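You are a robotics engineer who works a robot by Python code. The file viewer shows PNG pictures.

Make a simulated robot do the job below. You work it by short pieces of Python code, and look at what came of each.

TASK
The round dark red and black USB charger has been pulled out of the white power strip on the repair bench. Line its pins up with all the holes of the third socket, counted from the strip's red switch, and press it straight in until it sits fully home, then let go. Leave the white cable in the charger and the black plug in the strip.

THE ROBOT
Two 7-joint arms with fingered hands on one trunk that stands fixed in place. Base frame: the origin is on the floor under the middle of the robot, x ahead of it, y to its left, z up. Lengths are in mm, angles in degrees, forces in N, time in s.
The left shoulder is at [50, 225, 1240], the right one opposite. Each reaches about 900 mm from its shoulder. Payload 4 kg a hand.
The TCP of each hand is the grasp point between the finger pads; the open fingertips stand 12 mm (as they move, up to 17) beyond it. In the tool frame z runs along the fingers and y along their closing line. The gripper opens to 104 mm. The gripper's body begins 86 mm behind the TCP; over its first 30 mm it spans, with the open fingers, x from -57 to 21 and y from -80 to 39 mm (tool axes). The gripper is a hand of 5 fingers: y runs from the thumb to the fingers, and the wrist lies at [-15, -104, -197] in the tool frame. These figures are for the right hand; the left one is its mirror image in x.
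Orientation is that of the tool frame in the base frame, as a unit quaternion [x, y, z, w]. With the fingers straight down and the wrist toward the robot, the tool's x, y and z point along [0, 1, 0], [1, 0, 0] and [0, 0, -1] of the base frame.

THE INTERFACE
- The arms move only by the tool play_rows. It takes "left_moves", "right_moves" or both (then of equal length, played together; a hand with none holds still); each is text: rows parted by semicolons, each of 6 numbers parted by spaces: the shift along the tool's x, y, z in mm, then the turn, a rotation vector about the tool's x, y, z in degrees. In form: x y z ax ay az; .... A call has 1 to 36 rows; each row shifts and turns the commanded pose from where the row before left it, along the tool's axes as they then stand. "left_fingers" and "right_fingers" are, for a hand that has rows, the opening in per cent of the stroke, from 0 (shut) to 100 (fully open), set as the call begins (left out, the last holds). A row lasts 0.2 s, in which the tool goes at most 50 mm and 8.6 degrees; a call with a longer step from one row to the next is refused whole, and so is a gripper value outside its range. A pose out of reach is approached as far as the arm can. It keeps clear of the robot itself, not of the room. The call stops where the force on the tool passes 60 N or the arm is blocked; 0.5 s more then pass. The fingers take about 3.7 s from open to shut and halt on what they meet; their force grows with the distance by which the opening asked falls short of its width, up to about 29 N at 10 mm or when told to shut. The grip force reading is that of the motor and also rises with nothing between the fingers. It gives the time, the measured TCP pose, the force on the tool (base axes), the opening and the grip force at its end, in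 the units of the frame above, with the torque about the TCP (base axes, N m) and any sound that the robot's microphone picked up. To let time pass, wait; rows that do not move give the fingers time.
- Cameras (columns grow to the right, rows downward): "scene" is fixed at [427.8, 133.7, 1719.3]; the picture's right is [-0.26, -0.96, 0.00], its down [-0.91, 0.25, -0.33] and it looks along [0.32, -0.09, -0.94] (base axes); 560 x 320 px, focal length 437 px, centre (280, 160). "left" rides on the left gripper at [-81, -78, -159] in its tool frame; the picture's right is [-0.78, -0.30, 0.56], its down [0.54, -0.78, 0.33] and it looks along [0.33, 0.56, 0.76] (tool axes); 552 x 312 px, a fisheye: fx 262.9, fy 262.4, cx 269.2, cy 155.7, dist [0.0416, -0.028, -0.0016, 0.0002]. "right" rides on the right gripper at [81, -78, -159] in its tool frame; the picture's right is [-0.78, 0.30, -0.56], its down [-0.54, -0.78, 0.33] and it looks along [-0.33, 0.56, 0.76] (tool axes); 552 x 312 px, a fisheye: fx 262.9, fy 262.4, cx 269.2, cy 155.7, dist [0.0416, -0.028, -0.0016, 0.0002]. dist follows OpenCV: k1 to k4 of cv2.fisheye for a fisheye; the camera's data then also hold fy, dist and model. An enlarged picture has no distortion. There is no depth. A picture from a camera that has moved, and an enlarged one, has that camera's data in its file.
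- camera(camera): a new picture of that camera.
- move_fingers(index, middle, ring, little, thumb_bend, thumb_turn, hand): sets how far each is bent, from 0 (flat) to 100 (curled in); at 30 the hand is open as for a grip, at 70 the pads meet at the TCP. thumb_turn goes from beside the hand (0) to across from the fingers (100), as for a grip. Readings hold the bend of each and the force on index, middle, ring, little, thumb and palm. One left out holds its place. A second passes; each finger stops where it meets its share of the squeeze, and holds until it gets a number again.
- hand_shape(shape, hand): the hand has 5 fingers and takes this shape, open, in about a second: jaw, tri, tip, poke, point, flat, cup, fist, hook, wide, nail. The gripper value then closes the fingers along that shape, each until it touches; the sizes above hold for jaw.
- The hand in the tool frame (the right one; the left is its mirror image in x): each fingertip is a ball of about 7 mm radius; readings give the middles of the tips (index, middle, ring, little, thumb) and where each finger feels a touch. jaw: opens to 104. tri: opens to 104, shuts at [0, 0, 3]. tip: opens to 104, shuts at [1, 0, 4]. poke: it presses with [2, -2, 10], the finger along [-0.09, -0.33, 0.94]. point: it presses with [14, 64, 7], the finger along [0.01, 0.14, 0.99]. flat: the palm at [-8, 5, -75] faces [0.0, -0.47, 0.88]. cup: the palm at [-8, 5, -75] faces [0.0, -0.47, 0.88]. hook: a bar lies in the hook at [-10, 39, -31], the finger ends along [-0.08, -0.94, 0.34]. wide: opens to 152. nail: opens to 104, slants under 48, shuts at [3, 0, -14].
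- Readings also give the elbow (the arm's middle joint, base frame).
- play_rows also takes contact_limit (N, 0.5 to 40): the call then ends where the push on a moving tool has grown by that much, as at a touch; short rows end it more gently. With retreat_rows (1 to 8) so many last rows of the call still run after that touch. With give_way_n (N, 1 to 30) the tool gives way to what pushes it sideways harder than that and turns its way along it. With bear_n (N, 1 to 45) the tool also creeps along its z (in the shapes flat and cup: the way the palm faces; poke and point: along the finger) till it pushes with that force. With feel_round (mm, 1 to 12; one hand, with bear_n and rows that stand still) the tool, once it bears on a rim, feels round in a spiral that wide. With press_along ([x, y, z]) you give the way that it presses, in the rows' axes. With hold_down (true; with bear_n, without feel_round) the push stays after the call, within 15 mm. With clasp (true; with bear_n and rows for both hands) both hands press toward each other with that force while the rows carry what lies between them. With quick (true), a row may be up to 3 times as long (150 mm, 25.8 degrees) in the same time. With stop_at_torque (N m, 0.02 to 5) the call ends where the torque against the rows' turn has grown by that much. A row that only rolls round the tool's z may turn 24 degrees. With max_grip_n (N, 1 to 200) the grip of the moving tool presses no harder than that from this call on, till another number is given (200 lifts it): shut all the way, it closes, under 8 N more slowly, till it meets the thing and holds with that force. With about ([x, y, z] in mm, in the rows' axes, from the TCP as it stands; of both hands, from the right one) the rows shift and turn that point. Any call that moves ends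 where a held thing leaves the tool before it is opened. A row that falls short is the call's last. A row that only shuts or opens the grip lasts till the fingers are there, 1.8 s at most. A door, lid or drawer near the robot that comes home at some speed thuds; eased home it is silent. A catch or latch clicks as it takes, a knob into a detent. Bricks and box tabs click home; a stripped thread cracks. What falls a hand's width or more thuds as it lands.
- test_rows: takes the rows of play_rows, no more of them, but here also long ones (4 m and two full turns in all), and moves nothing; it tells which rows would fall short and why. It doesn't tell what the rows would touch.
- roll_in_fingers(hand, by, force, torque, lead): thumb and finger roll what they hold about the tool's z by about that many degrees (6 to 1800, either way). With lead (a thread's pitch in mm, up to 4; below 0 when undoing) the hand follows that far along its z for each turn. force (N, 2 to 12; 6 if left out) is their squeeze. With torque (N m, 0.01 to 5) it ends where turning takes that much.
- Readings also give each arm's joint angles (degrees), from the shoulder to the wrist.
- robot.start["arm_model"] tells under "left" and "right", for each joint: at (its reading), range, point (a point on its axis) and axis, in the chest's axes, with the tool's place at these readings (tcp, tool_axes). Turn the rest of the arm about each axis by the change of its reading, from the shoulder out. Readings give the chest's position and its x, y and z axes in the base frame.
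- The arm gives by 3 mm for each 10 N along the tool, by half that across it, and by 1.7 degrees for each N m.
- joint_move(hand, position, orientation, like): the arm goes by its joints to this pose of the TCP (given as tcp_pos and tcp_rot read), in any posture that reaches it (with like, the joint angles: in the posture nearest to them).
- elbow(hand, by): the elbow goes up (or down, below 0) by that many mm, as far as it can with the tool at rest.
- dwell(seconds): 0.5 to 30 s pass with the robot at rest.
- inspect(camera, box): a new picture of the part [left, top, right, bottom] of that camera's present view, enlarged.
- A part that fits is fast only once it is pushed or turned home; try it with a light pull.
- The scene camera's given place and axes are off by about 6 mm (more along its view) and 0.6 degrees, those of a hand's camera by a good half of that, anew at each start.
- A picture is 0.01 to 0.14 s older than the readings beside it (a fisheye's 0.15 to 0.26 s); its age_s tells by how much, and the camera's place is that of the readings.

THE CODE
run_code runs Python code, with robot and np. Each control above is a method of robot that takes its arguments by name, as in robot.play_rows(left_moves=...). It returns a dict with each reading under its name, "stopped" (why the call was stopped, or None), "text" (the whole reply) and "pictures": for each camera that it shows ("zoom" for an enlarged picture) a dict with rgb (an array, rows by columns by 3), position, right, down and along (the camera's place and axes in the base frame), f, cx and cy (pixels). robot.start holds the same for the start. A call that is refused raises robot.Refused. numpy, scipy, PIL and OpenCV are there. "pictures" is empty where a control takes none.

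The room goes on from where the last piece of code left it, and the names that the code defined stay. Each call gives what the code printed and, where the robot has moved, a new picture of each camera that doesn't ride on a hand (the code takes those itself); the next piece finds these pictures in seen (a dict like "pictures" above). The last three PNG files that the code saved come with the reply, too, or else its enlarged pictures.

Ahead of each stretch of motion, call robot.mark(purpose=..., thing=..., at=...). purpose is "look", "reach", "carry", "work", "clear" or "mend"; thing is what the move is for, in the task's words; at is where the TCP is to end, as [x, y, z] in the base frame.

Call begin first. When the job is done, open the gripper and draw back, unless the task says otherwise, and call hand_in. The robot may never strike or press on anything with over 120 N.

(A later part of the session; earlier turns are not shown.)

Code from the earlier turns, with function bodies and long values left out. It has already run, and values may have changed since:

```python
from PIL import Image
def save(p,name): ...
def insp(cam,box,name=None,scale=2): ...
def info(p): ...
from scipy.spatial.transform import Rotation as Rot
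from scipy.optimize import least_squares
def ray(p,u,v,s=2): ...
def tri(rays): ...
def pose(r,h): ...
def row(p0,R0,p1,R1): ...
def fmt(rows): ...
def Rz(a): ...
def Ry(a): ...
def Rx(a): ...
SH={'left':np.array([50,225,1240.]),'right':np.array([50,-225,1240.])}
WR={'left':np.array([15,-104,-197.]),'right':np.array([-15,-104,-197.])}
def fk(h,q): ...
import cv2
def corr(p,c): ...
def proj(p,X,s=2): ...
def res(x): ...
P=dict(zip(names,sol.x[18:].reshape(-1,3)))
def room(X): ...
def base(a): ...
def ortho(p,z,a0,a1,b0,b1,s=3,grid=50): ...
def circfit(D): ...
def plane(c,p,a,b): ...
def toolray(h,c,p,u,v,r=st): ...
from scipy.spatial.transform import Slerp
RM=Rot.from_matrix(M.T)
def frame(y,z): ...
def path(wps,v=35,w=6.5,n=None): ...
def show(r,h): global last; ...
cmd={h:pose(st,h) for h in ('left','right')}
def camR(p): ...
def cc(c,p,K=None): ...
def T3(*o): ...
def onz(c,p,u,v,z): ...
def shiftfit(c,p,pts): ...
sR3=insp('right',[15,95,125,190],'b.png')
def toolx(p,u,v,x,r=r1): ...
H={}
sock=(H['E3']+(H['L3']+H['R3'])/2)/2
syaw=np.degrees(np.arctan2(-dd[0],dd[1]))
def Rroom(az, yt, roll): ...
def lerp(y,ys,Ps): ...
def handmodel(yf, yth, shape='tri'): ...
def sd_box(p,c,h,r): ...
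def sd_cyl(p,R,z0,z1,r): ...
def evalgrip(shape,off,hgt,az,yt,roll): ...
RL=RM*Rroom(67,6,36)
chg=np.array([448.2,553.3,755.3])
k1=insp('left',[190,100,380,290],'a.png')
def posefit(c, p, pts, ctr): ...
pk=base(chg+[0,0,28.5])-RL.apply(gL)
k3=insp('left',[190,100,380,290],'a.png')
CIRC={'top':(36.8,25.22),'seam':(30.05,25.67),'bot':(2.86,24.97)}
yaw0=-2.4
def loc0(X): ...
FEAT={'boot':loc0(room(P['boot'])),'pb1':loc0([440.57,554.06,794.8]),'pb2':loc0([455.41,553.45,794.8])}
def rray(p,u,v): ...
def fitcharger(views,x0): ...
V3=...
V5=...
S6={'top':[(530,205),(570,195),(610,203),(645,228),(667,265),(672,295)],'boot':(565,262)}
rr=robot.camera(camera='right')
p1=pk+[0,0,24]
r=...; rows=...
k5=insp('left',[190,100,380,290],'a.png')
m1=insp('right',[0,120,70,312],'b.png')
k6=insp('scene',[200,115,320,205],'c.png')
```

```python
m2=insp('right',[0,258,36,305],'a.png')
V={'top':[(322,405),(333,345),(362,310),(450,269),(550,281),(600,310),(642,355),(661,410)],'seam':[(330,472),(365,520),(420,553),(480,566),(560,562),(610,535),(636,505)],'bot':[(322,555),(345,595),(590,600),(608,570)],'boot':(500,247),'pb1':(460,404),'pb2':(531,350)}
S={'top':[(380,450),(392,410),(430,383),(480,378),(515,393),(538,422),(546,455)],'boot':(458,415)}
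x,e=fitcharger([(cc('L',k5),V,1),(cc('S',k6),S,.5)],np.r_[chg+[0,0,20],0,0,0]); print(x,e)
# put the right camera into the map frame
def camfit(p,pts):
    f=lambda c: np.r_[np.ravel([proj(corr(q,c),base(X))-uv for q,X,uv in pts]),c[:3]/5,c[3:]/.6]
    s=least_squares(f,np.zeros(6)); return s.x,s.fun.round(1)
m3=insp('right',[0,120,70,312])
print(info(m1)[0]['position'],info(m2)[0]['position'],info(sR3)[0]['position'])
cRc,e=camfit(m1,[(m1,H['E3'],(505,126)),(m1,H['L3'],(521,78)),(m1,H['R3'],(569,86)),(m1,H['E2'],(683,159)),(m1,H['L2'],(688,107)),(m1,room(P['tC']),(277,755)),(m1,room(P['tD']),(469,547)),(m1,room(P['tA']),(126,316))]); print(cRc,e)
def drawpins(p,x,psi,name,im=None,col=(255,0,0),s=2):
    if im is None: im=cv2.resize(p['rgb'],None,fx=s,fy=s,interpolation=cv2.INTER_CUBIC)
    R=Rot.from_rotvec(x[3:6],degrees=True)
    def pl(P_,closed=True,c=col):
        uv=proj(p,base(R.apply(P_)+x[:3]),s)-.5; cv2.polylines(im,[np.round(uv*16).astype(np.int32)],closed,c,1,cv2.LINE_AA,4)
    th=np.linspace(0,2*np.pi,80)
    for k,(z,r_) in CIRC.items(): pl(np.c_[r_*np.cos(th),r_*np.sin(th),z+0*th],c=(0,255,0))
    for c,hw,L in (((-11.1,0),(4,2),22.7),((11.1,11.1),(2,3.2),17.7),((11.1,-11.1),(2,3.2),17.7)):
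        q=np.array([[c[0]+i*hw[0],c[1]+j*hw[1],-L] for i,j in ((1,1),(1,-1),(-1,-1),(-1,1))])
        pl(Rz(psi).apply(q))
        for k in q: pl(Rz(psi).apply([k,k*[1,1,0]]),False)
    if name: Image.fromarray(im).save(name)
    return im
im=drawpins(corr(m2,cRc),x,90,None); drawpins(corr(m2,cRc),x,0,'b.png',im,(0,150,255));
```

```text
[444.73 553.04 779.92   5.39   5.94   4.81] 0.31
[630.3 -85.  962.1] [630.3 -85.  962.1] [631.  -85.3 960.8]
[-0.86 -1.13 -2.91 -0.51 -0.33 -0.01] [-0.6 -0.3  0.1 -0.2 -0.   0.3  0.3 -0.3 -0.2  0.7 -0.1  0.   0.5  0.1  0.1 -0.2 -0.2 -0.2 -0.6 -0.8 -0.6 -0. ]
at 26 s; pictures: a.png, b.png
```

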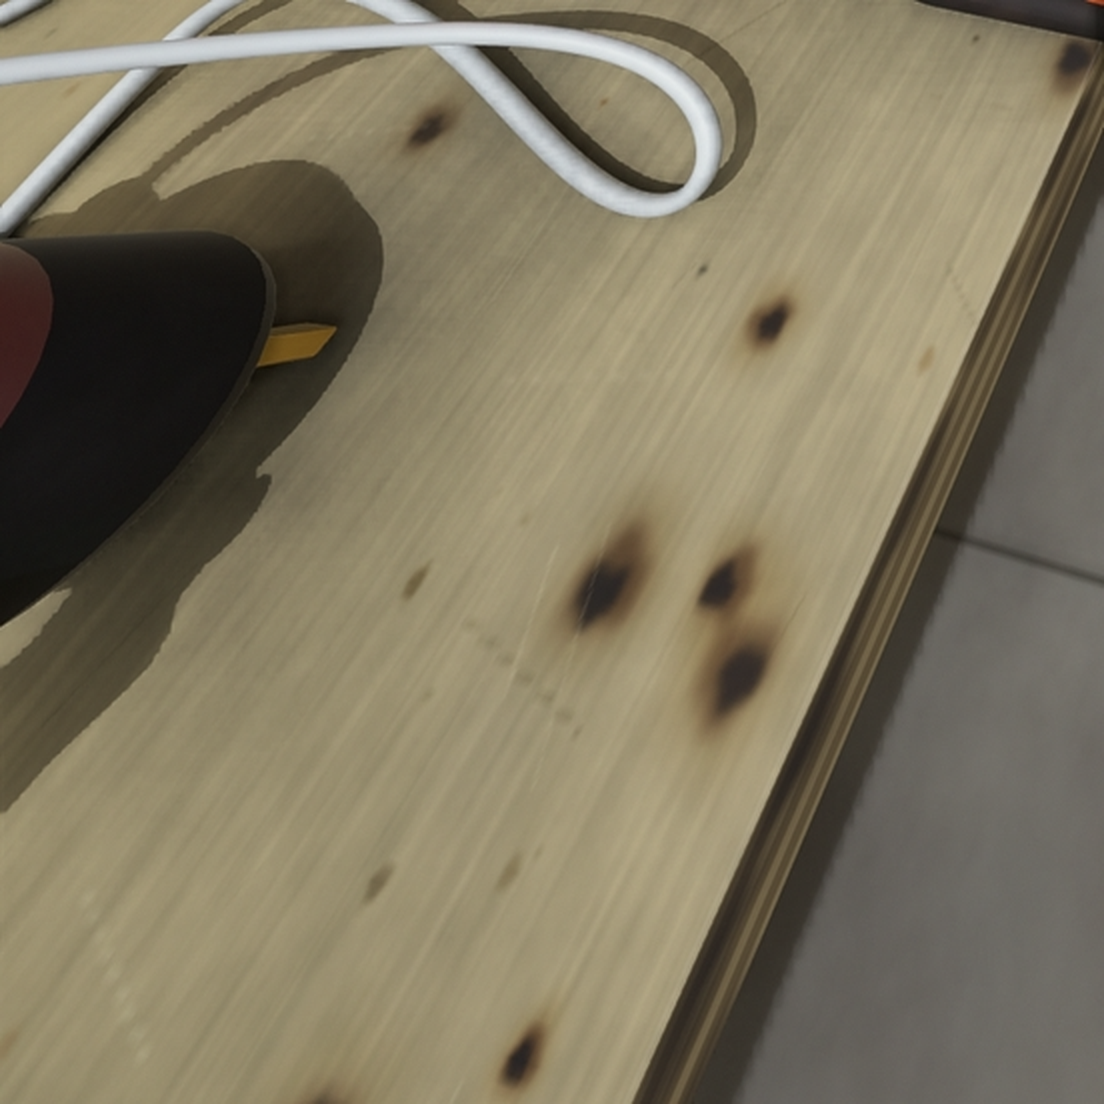

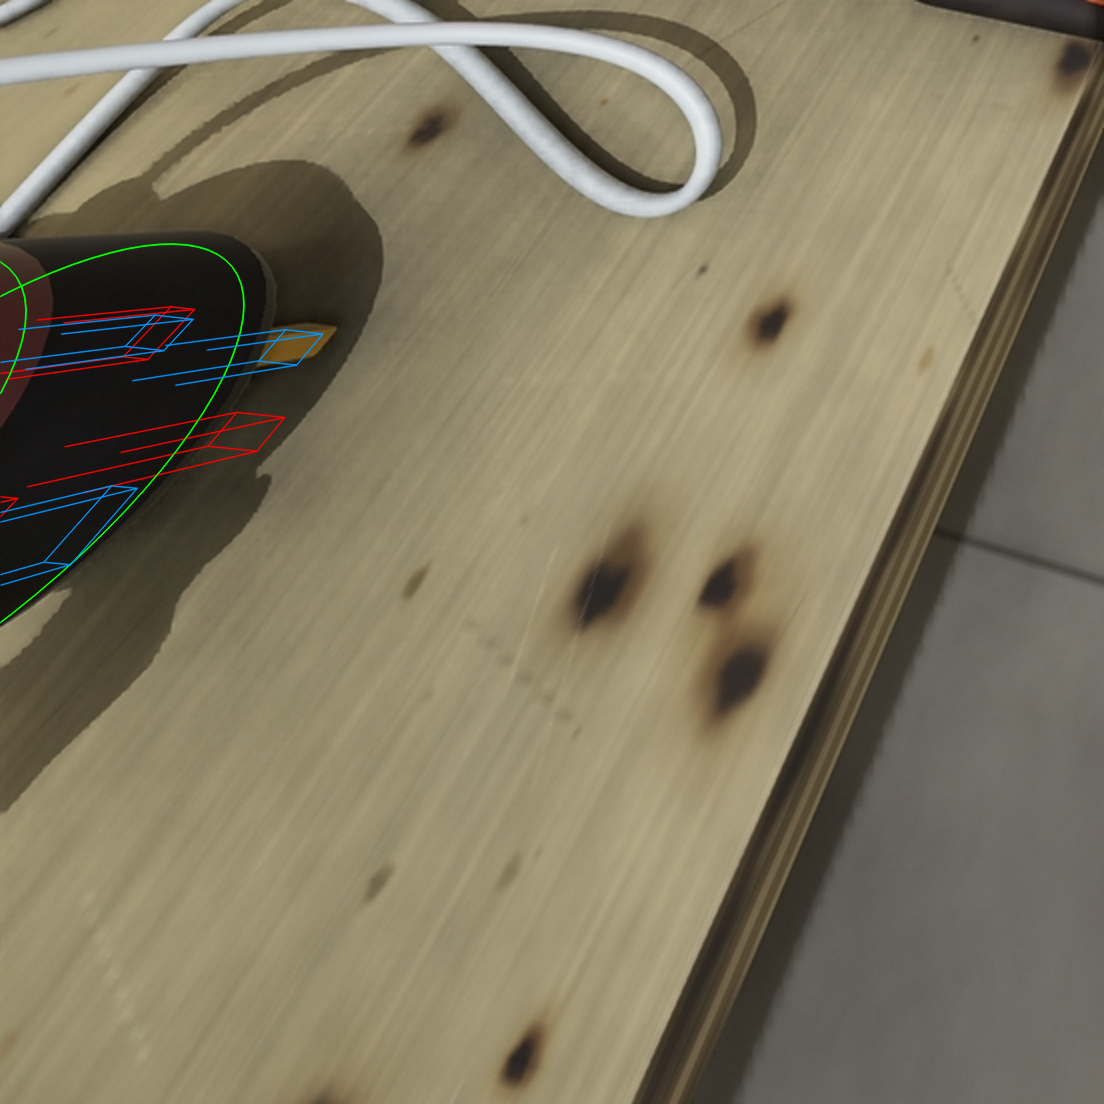

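```python
r=robot.move_fingers(index=56,hand='left'); show(r,'left'); print(r['text'][:200])
k5=insp('left',[190,100,380,290],'a.png')
```

```text
t 26.9 stopped None | tcp room [431.41 535.29 804.5 ] F room [ 0.22  0.05 -0.7 ] T [-0.02, 0.05, 0.02]
 w 45.2 ff 4.1 bend [38.0, 100.0, 100.0, 100.0, 67.0, 98.0] forces [3.9, 0.0, 0.0, 0.1, 4.1, 0.0]
 tips [[-7.2, 49.3, 3.6], [8.4, -6.9, -57.5], [25.0, -9.1, -63.4], [35.7, -9.3, -67.1], [-5.6, -10.4, 3.3]] 
 tips room [[457.9, 577.2, 810.6], [389.8, 541.1, 845.2], [373.6, 546.1, 840.0], [363.6, 550.5, 836.7], [433.3, 523.2, 804.1]]
 q [32.3, 25.5, -46.7, 79.0, 7.1, -40.5, 87.6] wristdist 550.5 [('left_touch', [[-6.8, 44.4, 4.5], None, None, None, [-7.1, -5.0, 2.9]]), ('right_touch', [[-2.0, 24.4, 3.3], None, None, None, [-0.4, -31.3, 3.3]])]
time_s: 26.9
left_tcp_pos: [675.7, 126.8, 804.5]
left_tcp_rot: [0.513, 0.8, -0.123, 0.287]
left_contact_force: [0.2, -0.1, -0.7]
left_mean force: [0.0, -0.06, -0.62]
left_wrist_torque: [-0.02, 0.05, 0
at 27 s; pictures: scene, a.png
```

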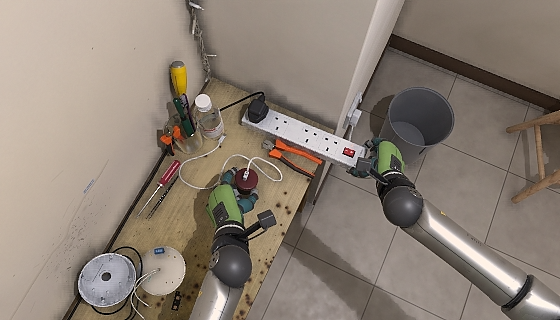

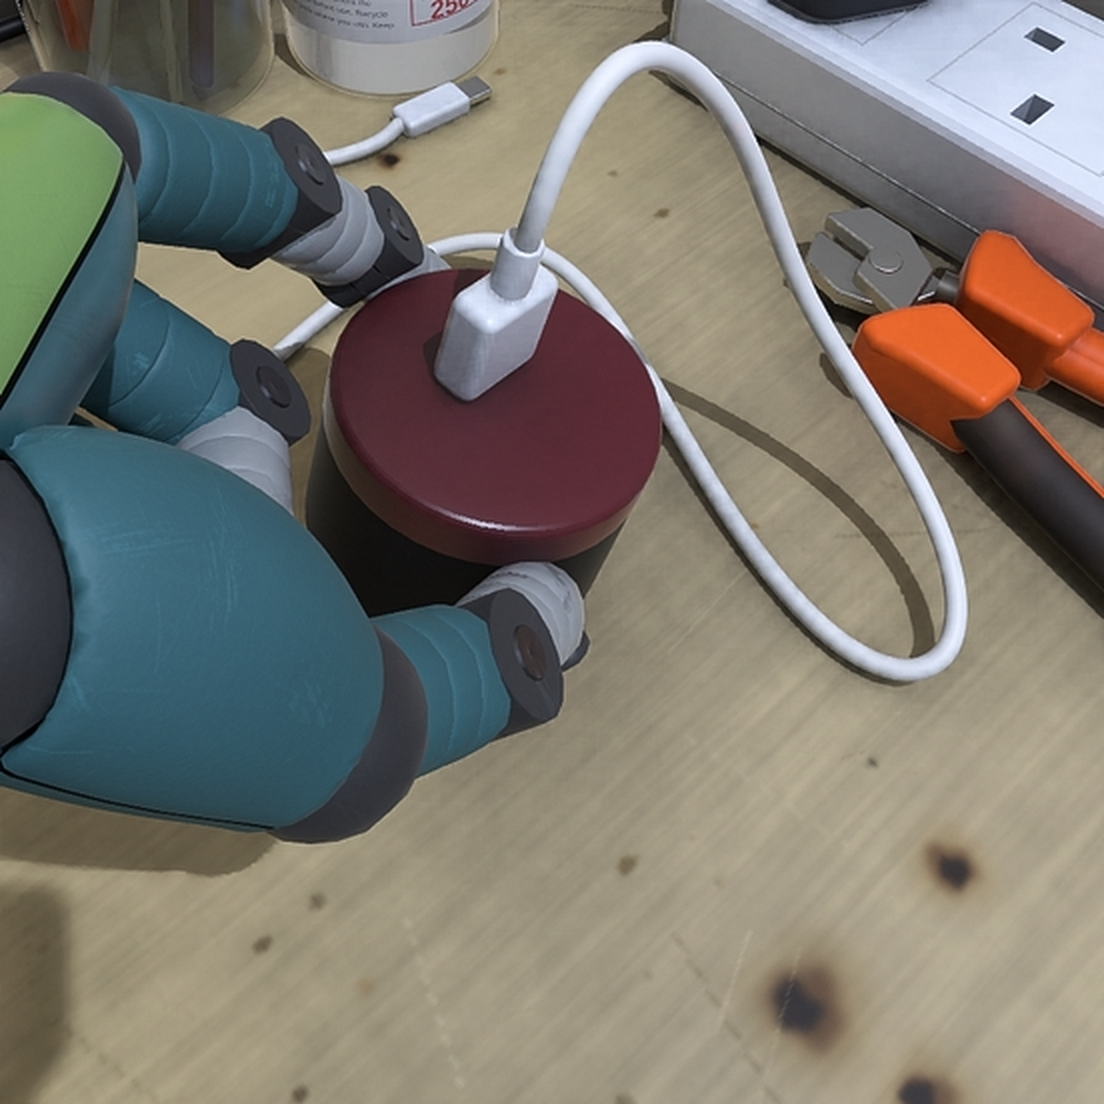

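```python
r=robot.play_rows(left_moves=fmt([np.zeros(6)]*3),left_fingers=0); show(r,'left')
k5=insp('left',[190,100,380,290],'a.png')
k6=insp('scene',[200,115,320,205],'b.png')
m1=insp('right',[0,120,70,312],'c.png')
```

```text
t 28.1 stopped None | tcp room [431.35 535.36 804.5 ] F room [-0.42  0.03 -0.5 ] T [-0.01, 0.0, 0.01]
 w 47.4 ff 28.6 bend [39.0, 100.0, 100.0, 100.0, 66.0, 100.0] forces [27.3, 0.0, 0.0, 0.1, 27.3, 0.0]
 tips [[-0.6, 45.9, 4.4], [9.5, -3.0, -57.7], [25.2, -5.8, -63.5], [37.3, -5.7, -69.5], [-2.2, -11.0, 1.7]] 
 tips room [[452.2, 576.5, 805.8], [390.3, 545.2, 845.1], [374.6, 549.3, 840.3], [362.4, 554.8, 838.1], [429.6, 524.2, 803.3]]
 q [32.3, 25.5, -46.7, 79.0, 7.1, -40.5, 87.6] wristdist 550.5 [('left_touch', [[-0.4, 43.4, 3.2], None, None, None, [-1.5, -5.9, 3.3]]), ('right_touch', [[-1.8, 24.7, 2.4], None, None, None, [-1.4, -30.1, 3.1]])]
at 28 s; pictures: scene, a.png, b.png, c.png
```

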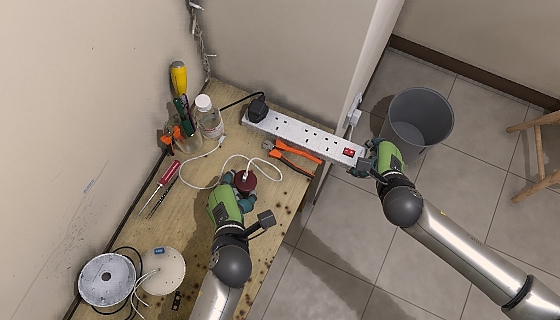

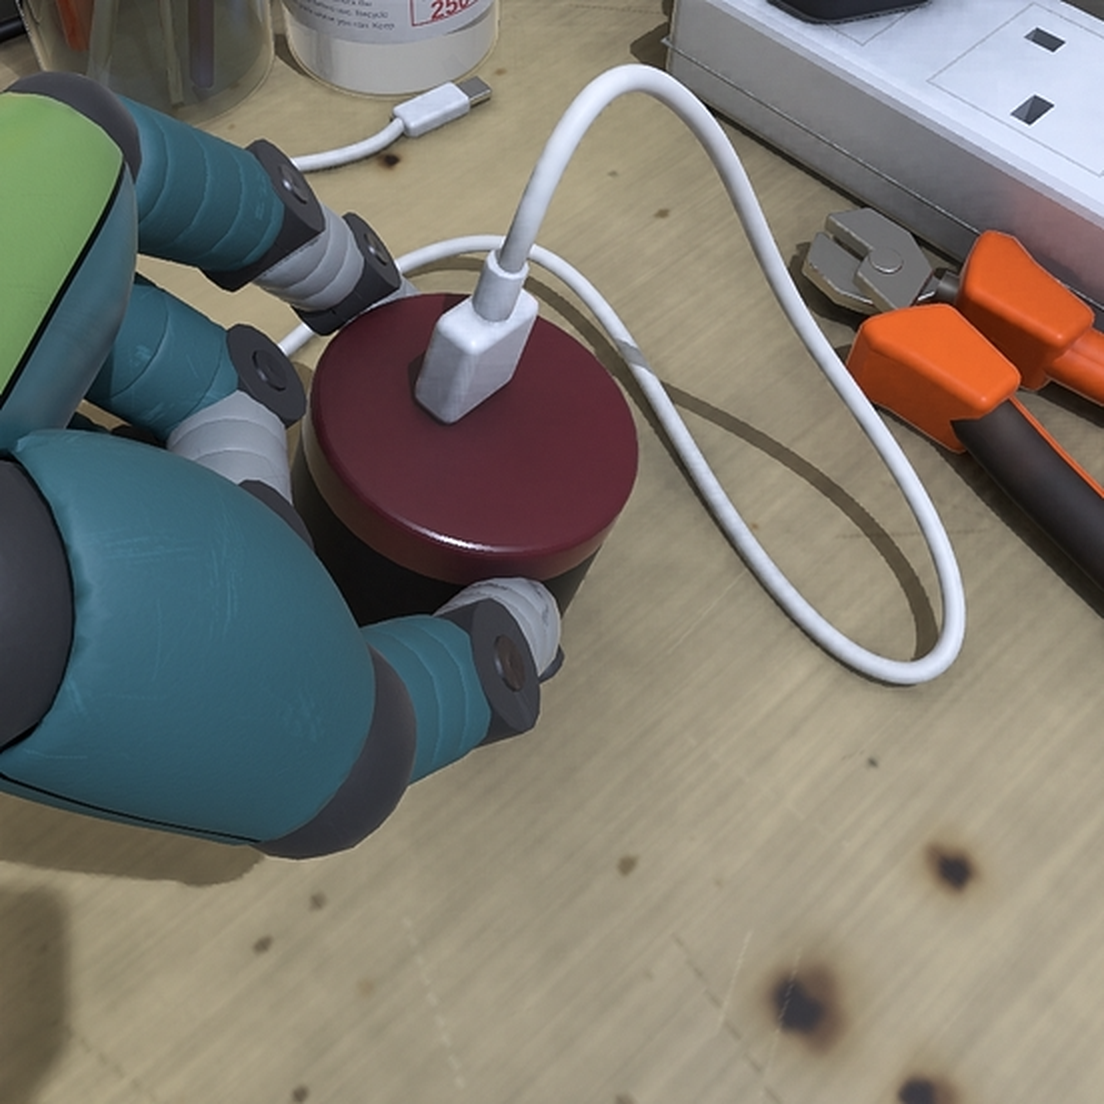

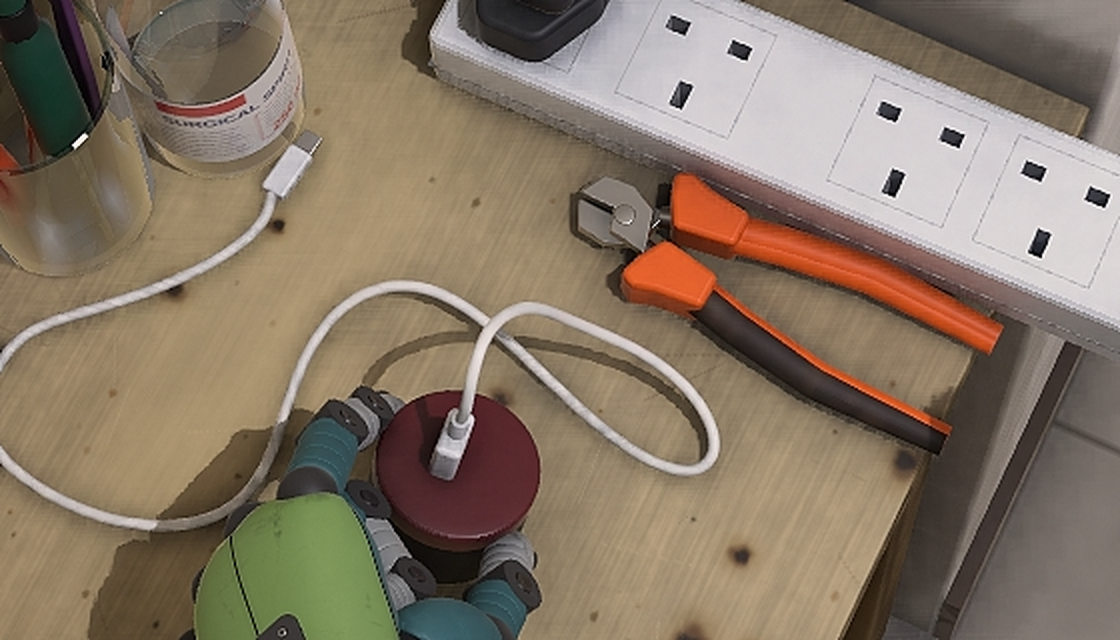

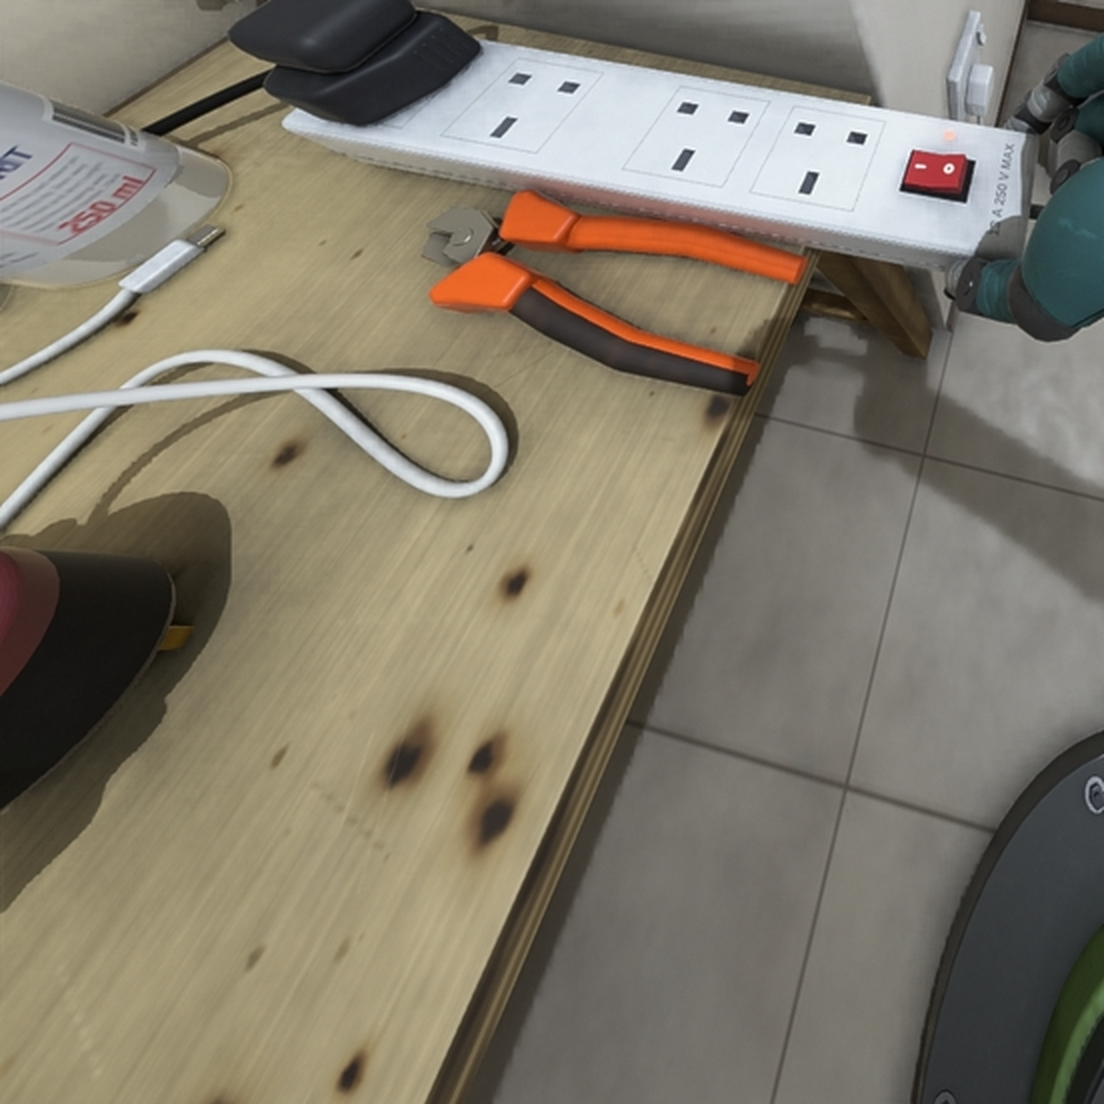

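```python
V={'top':[(311,405),(318,365),(345,325),(385,302),(430,293),(560,328),(600,365),(628,410),(638,455)],'seam':[(305,455),(325,500),(365,545),(410,572),(450,583),(560,573),(590,555)],'boot':(506,259),'pb1':(451,423),'pb2':(517,371)}
S={'top':[(377,462),(388,427),(415,400),(455,391),(495,399),(525,425),(540,468)],'seam':[(420,542),(455,551),(480,548)],'bot':[(440,581),(465,579)],'boot':(463,418)}
x,e=fitcharger([(cc('L',k5),V,1),(cc('S',k6),S,.7)],x); print(x,e)
x1,e=fitcharger([(cc('L',k5),V,1)],x); print(x1,e)
print(shiftfit('L',k5,[(room(P['tC']),(628,865)),(room(P['tD']),(872,762)),(room(P['tA']),(389,159)),(H['E3'],(1032,109)),(H['L3'],(1044,39))]))
pc,Rc=cmd['left']
def plan(x,pc,Rc,tgt,yaw):
    # hand pose that takes the charger from pose x (room) to upright at tgt
    Rx_=Rot.from_rotvec(x[3:6],degrees=True); D=RM*Rz(yaw)*Rx_.inv()*RM.inv()
    return base(tgt)+D.apply(pc-base(x[:3])), D*Rc
pS,RS=plan(x,pc,Rc,sock,syaw)
print('wrist',np.linalg.norm(pS+RS.apply(WR['left'])-SH['left']),room(pS+RS.apply(WR['left'])),'axes',(RM.inv()*RS).as_matrix().T)
caps=handmodel(46,-11,'tip')
for k,(a,b,r_) in caps.items():
    p=room(pS+RS.apply(np.linspace(a,b,8)))-sock
    print(k,p[0],p[-1],'plug %.1f'%(min(sd_box(p,[8,58.5,10],[14,23,10],3).min(),sd_box(p,[0,58,18],[19,17.5,18.5],5).min())-r_),'floor %.1f'%(p[:,2].min()-r_))
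print('cam',room(pS+RS.apply([-81,-78,-159])))
print(robot.test_rows(left_moves=fmt([row(pc,Rc,pc+[0,0,50],Rc),row(pc+[0,0,50],Rc,pS+[0,0,40],RS),row(pS+[0,0,40],RS,pS-[0,0,8],RS)]))['text'])
```

```text
[438.19 555.2  776.18   7.97  12.77   6.72] 0.45
[437.06 554.03 777.54   7.44  13.29   8.32] 0.39
(array([-0.79, -0.13,  1.98]), np.float64(2.6113201311790135))
wrist 668.2005760769687 [396.23 505.11 921.91] axes [[-0.54  0.33 -0.78]
 [ 0.45  0.89  0.08]
 [ 0.72 -0.31 -0.63]]
i3 [ 9.89 24.44 29.66] [-1.99 31.22 40.81] plug 4.5 floor 22.2
i2 [-1.99 31.22 40.81] [-18.47  35.03  59.01] plug 3.5 floor 32.3
i1 [-18.47  35.03  59.01] [-49.22  27.98  86.25] plug 15.3 floor 49.5
m3 [-53.75  -1.52  50.83] [-38.27  -0.46  39.29] plug 40.0 floor 31.8
m2 [-38.27  -0.46  39.29] [-30.13  20.96  42.92] plug 18.0 floor 30.8
m1 [-30.13  20.96  42.92] [-62.62  35.93  71.85] plug 17.0 floor 33.4
r2 [-54.09   2.59  30.9 ] [-46.93  23.45  33.68] plug 25.7 floor 21.9
r1 [-46.93  23.45  33.68] [-77.9   37.    57.07] plug 25.2 floor 24.2
l2 [-68.3    6.69  27.02] [-64.99  24.1   27.09] plug 41.8 floor 18.5
l1 [-64.99  24.1   27.09] [-95.06  35.31  46.28] plug 39.3 floor 16.1
t3 [-16.25 -26.07  25.91] [-33.96 -32.99  35.16] plug 55.5 floor 17.9
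t2 [-33.96 -32.99  35.16] [-57.49 -32.58  54.18] plug 65.6 floor 24.7
t1 [-57.49 -32.58  54.18] [-84.2  -15.97  83.7 ] plug 71.2 floor 38.2
palm [-67.74  17.81  90.79] [-98.2   30.71  52.91] plug 63.5 floor 38.9
cam [486.51 484.5  974.45]
every row is in reach
left fingertips at the last pose, as now bent (base frame): [[840.0, 36.0, 812.0], [771.0, 66.0, 840.0], [763.0, 79.0, 831.0], [759.0, 90.0, 825.0], [787.0, 15.0, 810.0]]
at 28 s; pictures: scene
```

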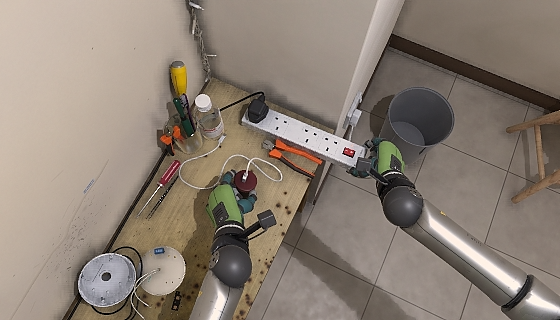

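```python
robot.mark(purpose='carry',thing='round dark red and black USB charger',at=pS.round(1).tolist())
sl=Slerp([0,1],Rot.concatenate([Rc,RS]))
hov=pS+[0,0,36]
rows,pp,RR=path([cmd['left'],(pc+base([18,0,42]),sl(.25)),(hov+base([-55,0,16]),sl(.85)),(hov,RS)],v=20,w=4)
print(len(rows))
r=robot.play_rows(left_moves=fmt(rows)); show(r,'left')
if not r['stopped']: cmd['left']=(hov,RS)
n1=insp('left',[190,100,380,290],'a.png')
n2=insp('scene',[235,85,335,165],'b.png')
n3=insp('right',[0,110,100,200],'c.png')
```

```text
13
t 31.3 stopped None | tcp room [591.3  533.64 854.4 ] F room [0. 0. 0.] T [-0.01, -0.01, 0.0]
 w 47.7 ff 28.6 bend [39.0, 100.0, 100.0, 100.0, 65.0, 100.0] forces [26.5, 0.0, 0.0, 0.0, 26.6, 0.0]
 tips [[-0.6, 45.9, 4.4], [9.5, -3.0, -57.7], [24.3, -3.2, -66.1], [37.0, -5.5, -70.9], [0.6, -11.1, 1.8]] 
 tips room [[615.3, 573.0, 855.6], [543.4, 551.8, 882.8], [529.4, 559.1, 876.6], [518.2, 562.8, 869.5], [587.3, 523.4, 852.0]]
 q [52.0, 7.3, -52.8, 40.9, 30.3, -16.5, 75.0] wristdist 651.7 [('left_touch', [[-1.2, 42.7, 3.7], None, None, None, [1.2, -6.7, 2.1]]), ('right_touch', [[-1.7, 25.2, 3.6], None, None, None, [-1.2, -30.9, 2.9]])]
at 32 s; pictures: scene, a.png, b.png, c.png
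```

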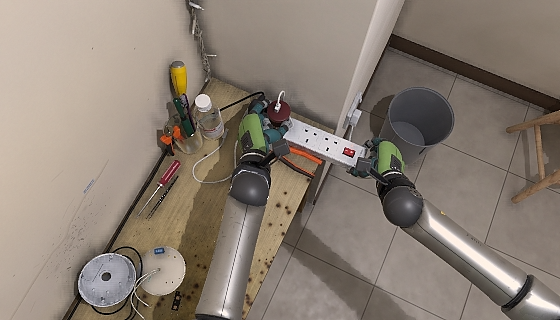

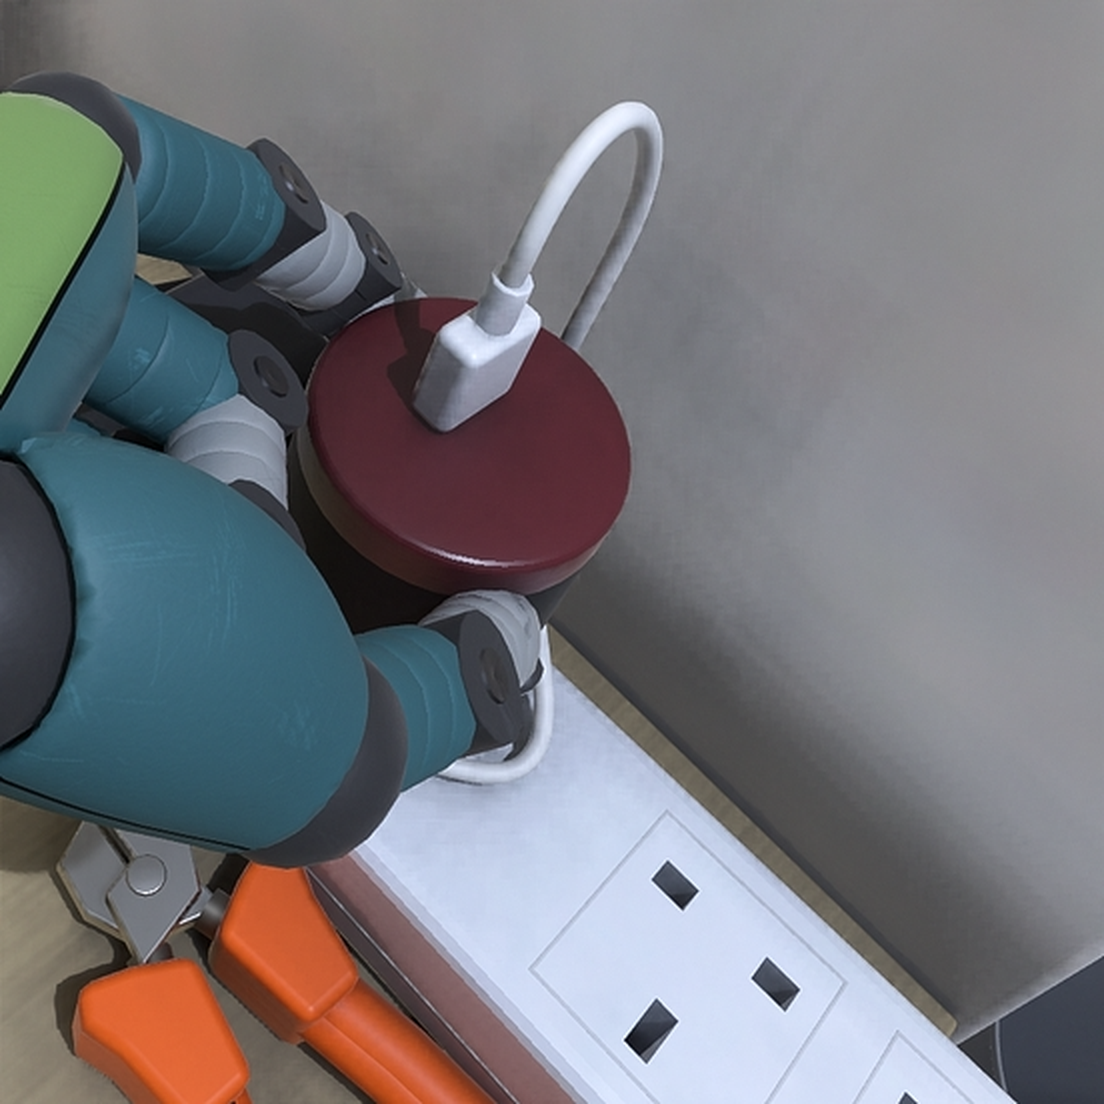

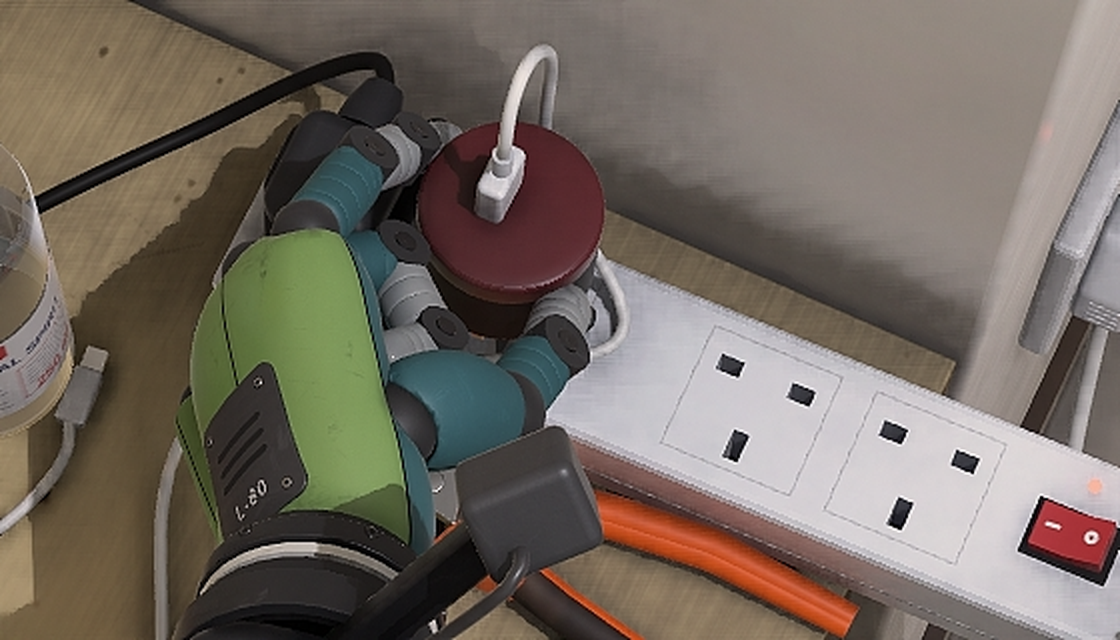

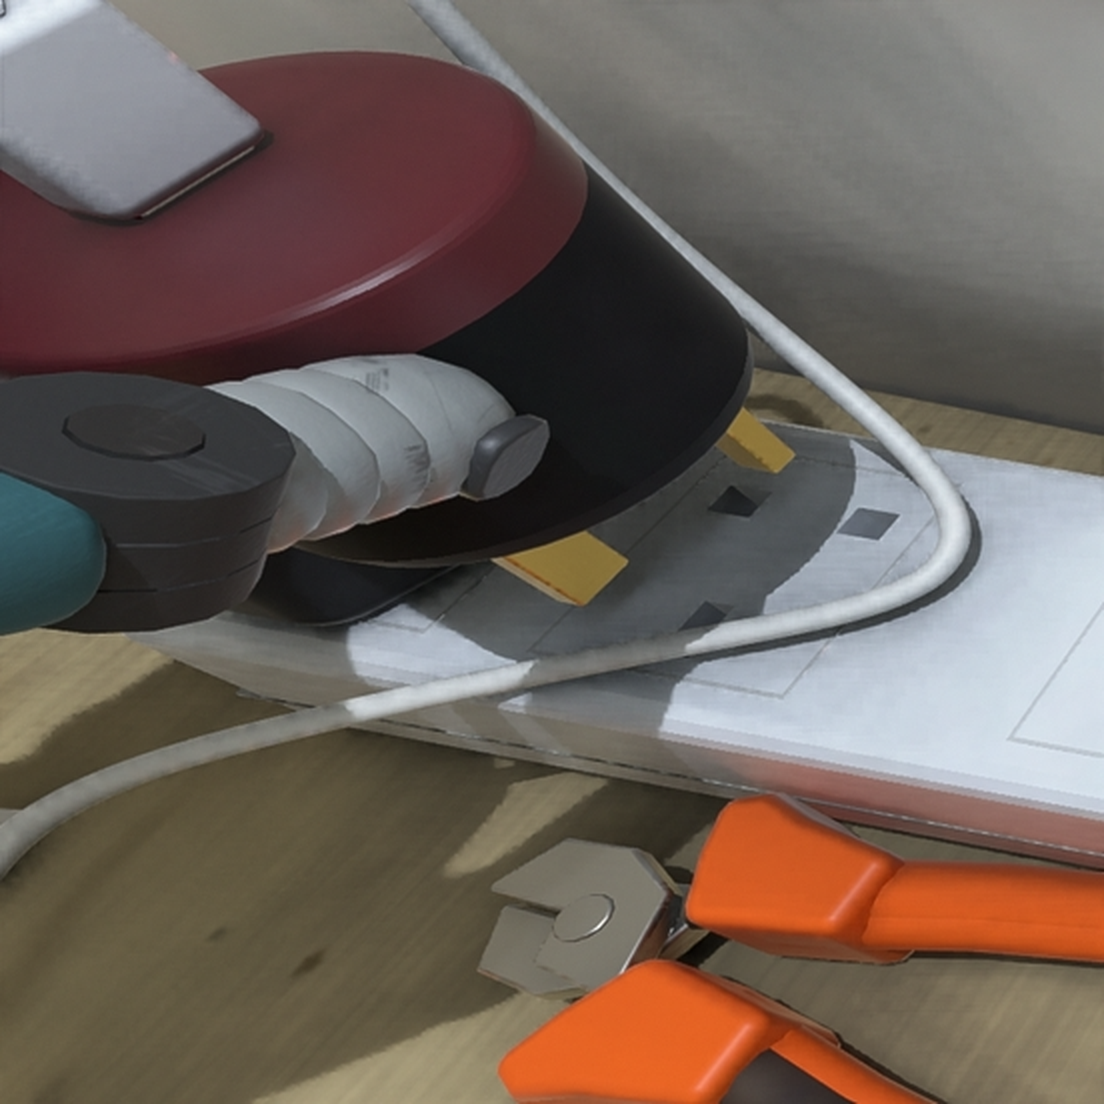

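```python
cRc,e=camfit(n3,[(n3,H['L3'],(739,502)),(n3,H['R3'],(869,523))]+[(m1,H['E3'],(505,127)),(m1,H['L3'],(520,78)),(m1,H['R3'],(568,87)),(m1,H['E2'],(683,160)),(m1,H['L2'],(688,108)),(m1,room(P['tC']),(278,756)),(m1,room(P['tD']),(470,548)),(m1,room(P['tA']),(126,318))]); print(cRc,e)
for k,uv in {'E2':(736,445),'L2':(730,365)}.items(): print(k,onz('S',n2,*uv,sock[2]),H[k])
H['R2']=onz('S',n2,801,394,sock[2]); H['E1']=onz('S',n2,900,513,sock[2]); H['L1']=onz('S',n2,893,432,sock[2]); H['R1']=onz('S',n2,965,461,sock[2])
riv=onz('L',k1,820,355,769.8)
cLc,e=camfit(cc('L',n1),[(cc('L',n1),H['E2'],(651,1031)),(cc('L',n1),H['L2'],(675,885)),(cc('L',n1),H['R2'],(775,983)),(cc('L',n1),riv+[.5,-.2,0],(146,874))]); print(cLc,e)
VL={'top':[(307,410),(314,370),(341,331),(381,308),(430,297),(560,339),(597,378),(622,420),(631,465)],'seam':[(301,465),(321,511),(361,556),(406,584),(440,594),(555,584),(580,568)],'boot':(512,281),'pb1':(442,433),'pb2':(511,384)}
VS={'top':[(419,205),(428,168),(452,140),(490,123),(560,133),(590,162),(605,205)],'seam':[(440,272),(475,296),(510,304)],'bot':[(470,333),(495,338)],'boot':(504,155)}
VR={'top':[(230,63),(300,53),(380,51),(450,63),(500,85)],'seam':[(586,190),(570,235),(530,281),(470,325),(430,349)],'bot':[(752,360),(737,410),(700,455),(640,501),(580,532),(490,559),(410,568),(350,562)]}
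views=[(corr(cc('L',n1),cLc),VL,1),(cc('S',n2),VS,.7),(corr(n3,cRc),VR,1)]
x,e=fitcharger(views,np.r_[sock+[0,0,36],0,0,0]); print(x,e,'sock',sock,syaw)
for v in views[:1]: print(fitcharger([v],x))
drawpins(corr(n3,cRc),x,0,'a.png')
drawpins(corr(cc('L',n1),cLc),x,0,'b.png')
for uv in [(955,535),(930,580),(870,605),(780,625),(700,641),(600,660),(520,676),(350,711)]: 
    o,d=rray(corr(n3,cRc),*uv); print(o+d*(sock[2]+1.8-o[2])/d[2]-sock)
n4=insp('scene',[170,80,330,200],'c.png')
```

```text
[-0.87 -1.21 -2.69 -0.5  -0.31 -0.06] [ 1.7 -0.9 -1.6  0.3 -1.1 -0.1  0.5  0.9  0.5  0.3  0.1 -0.4 -0.6  0.6  0.3  0.2  0.2  0.2 -0.3 -0.3 -0.2 -0.2 -0.5 -0.8 -0.5 -0.1]
E2 [596.36 471.43 789.22] [596.58 472.93 789.01]
L2 [618.07 483.17 789.22] [618.39 484.52 789.18]
[ 4.88  5.03  0.59 -1.41  0.99 -0.03] [-1.6 -4.8 -1.3 -2.7  2.5  5.9  0.4  1.7  1.   1.   0.1 -2.4  1.6 -0.1]
[606.47 551.25 823.1    3.06  -1.58  -2.04] 0.92 sock [605.35 547.83 789.22] 1.7429850316867221
(array([605.1 , 550.99, 823.97,   1.54,  -0.26,   0.65]), 0.27)
[ 11.72 -26.74   1.8 ]
[  3.37 -28.73   1.8 ]
[ -2.63 -23.37   1.8 ]
[ -8.64 -13.45   1.8 ]
[-13.58  -4.65   1.8 ]
[-19.44   6.19   1.8 ]
[-24.12  14.52   1.8 ]
[-33.83  31.45   1.8 ]
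at 32 s; pictures: a.png, b.png, c.png
```

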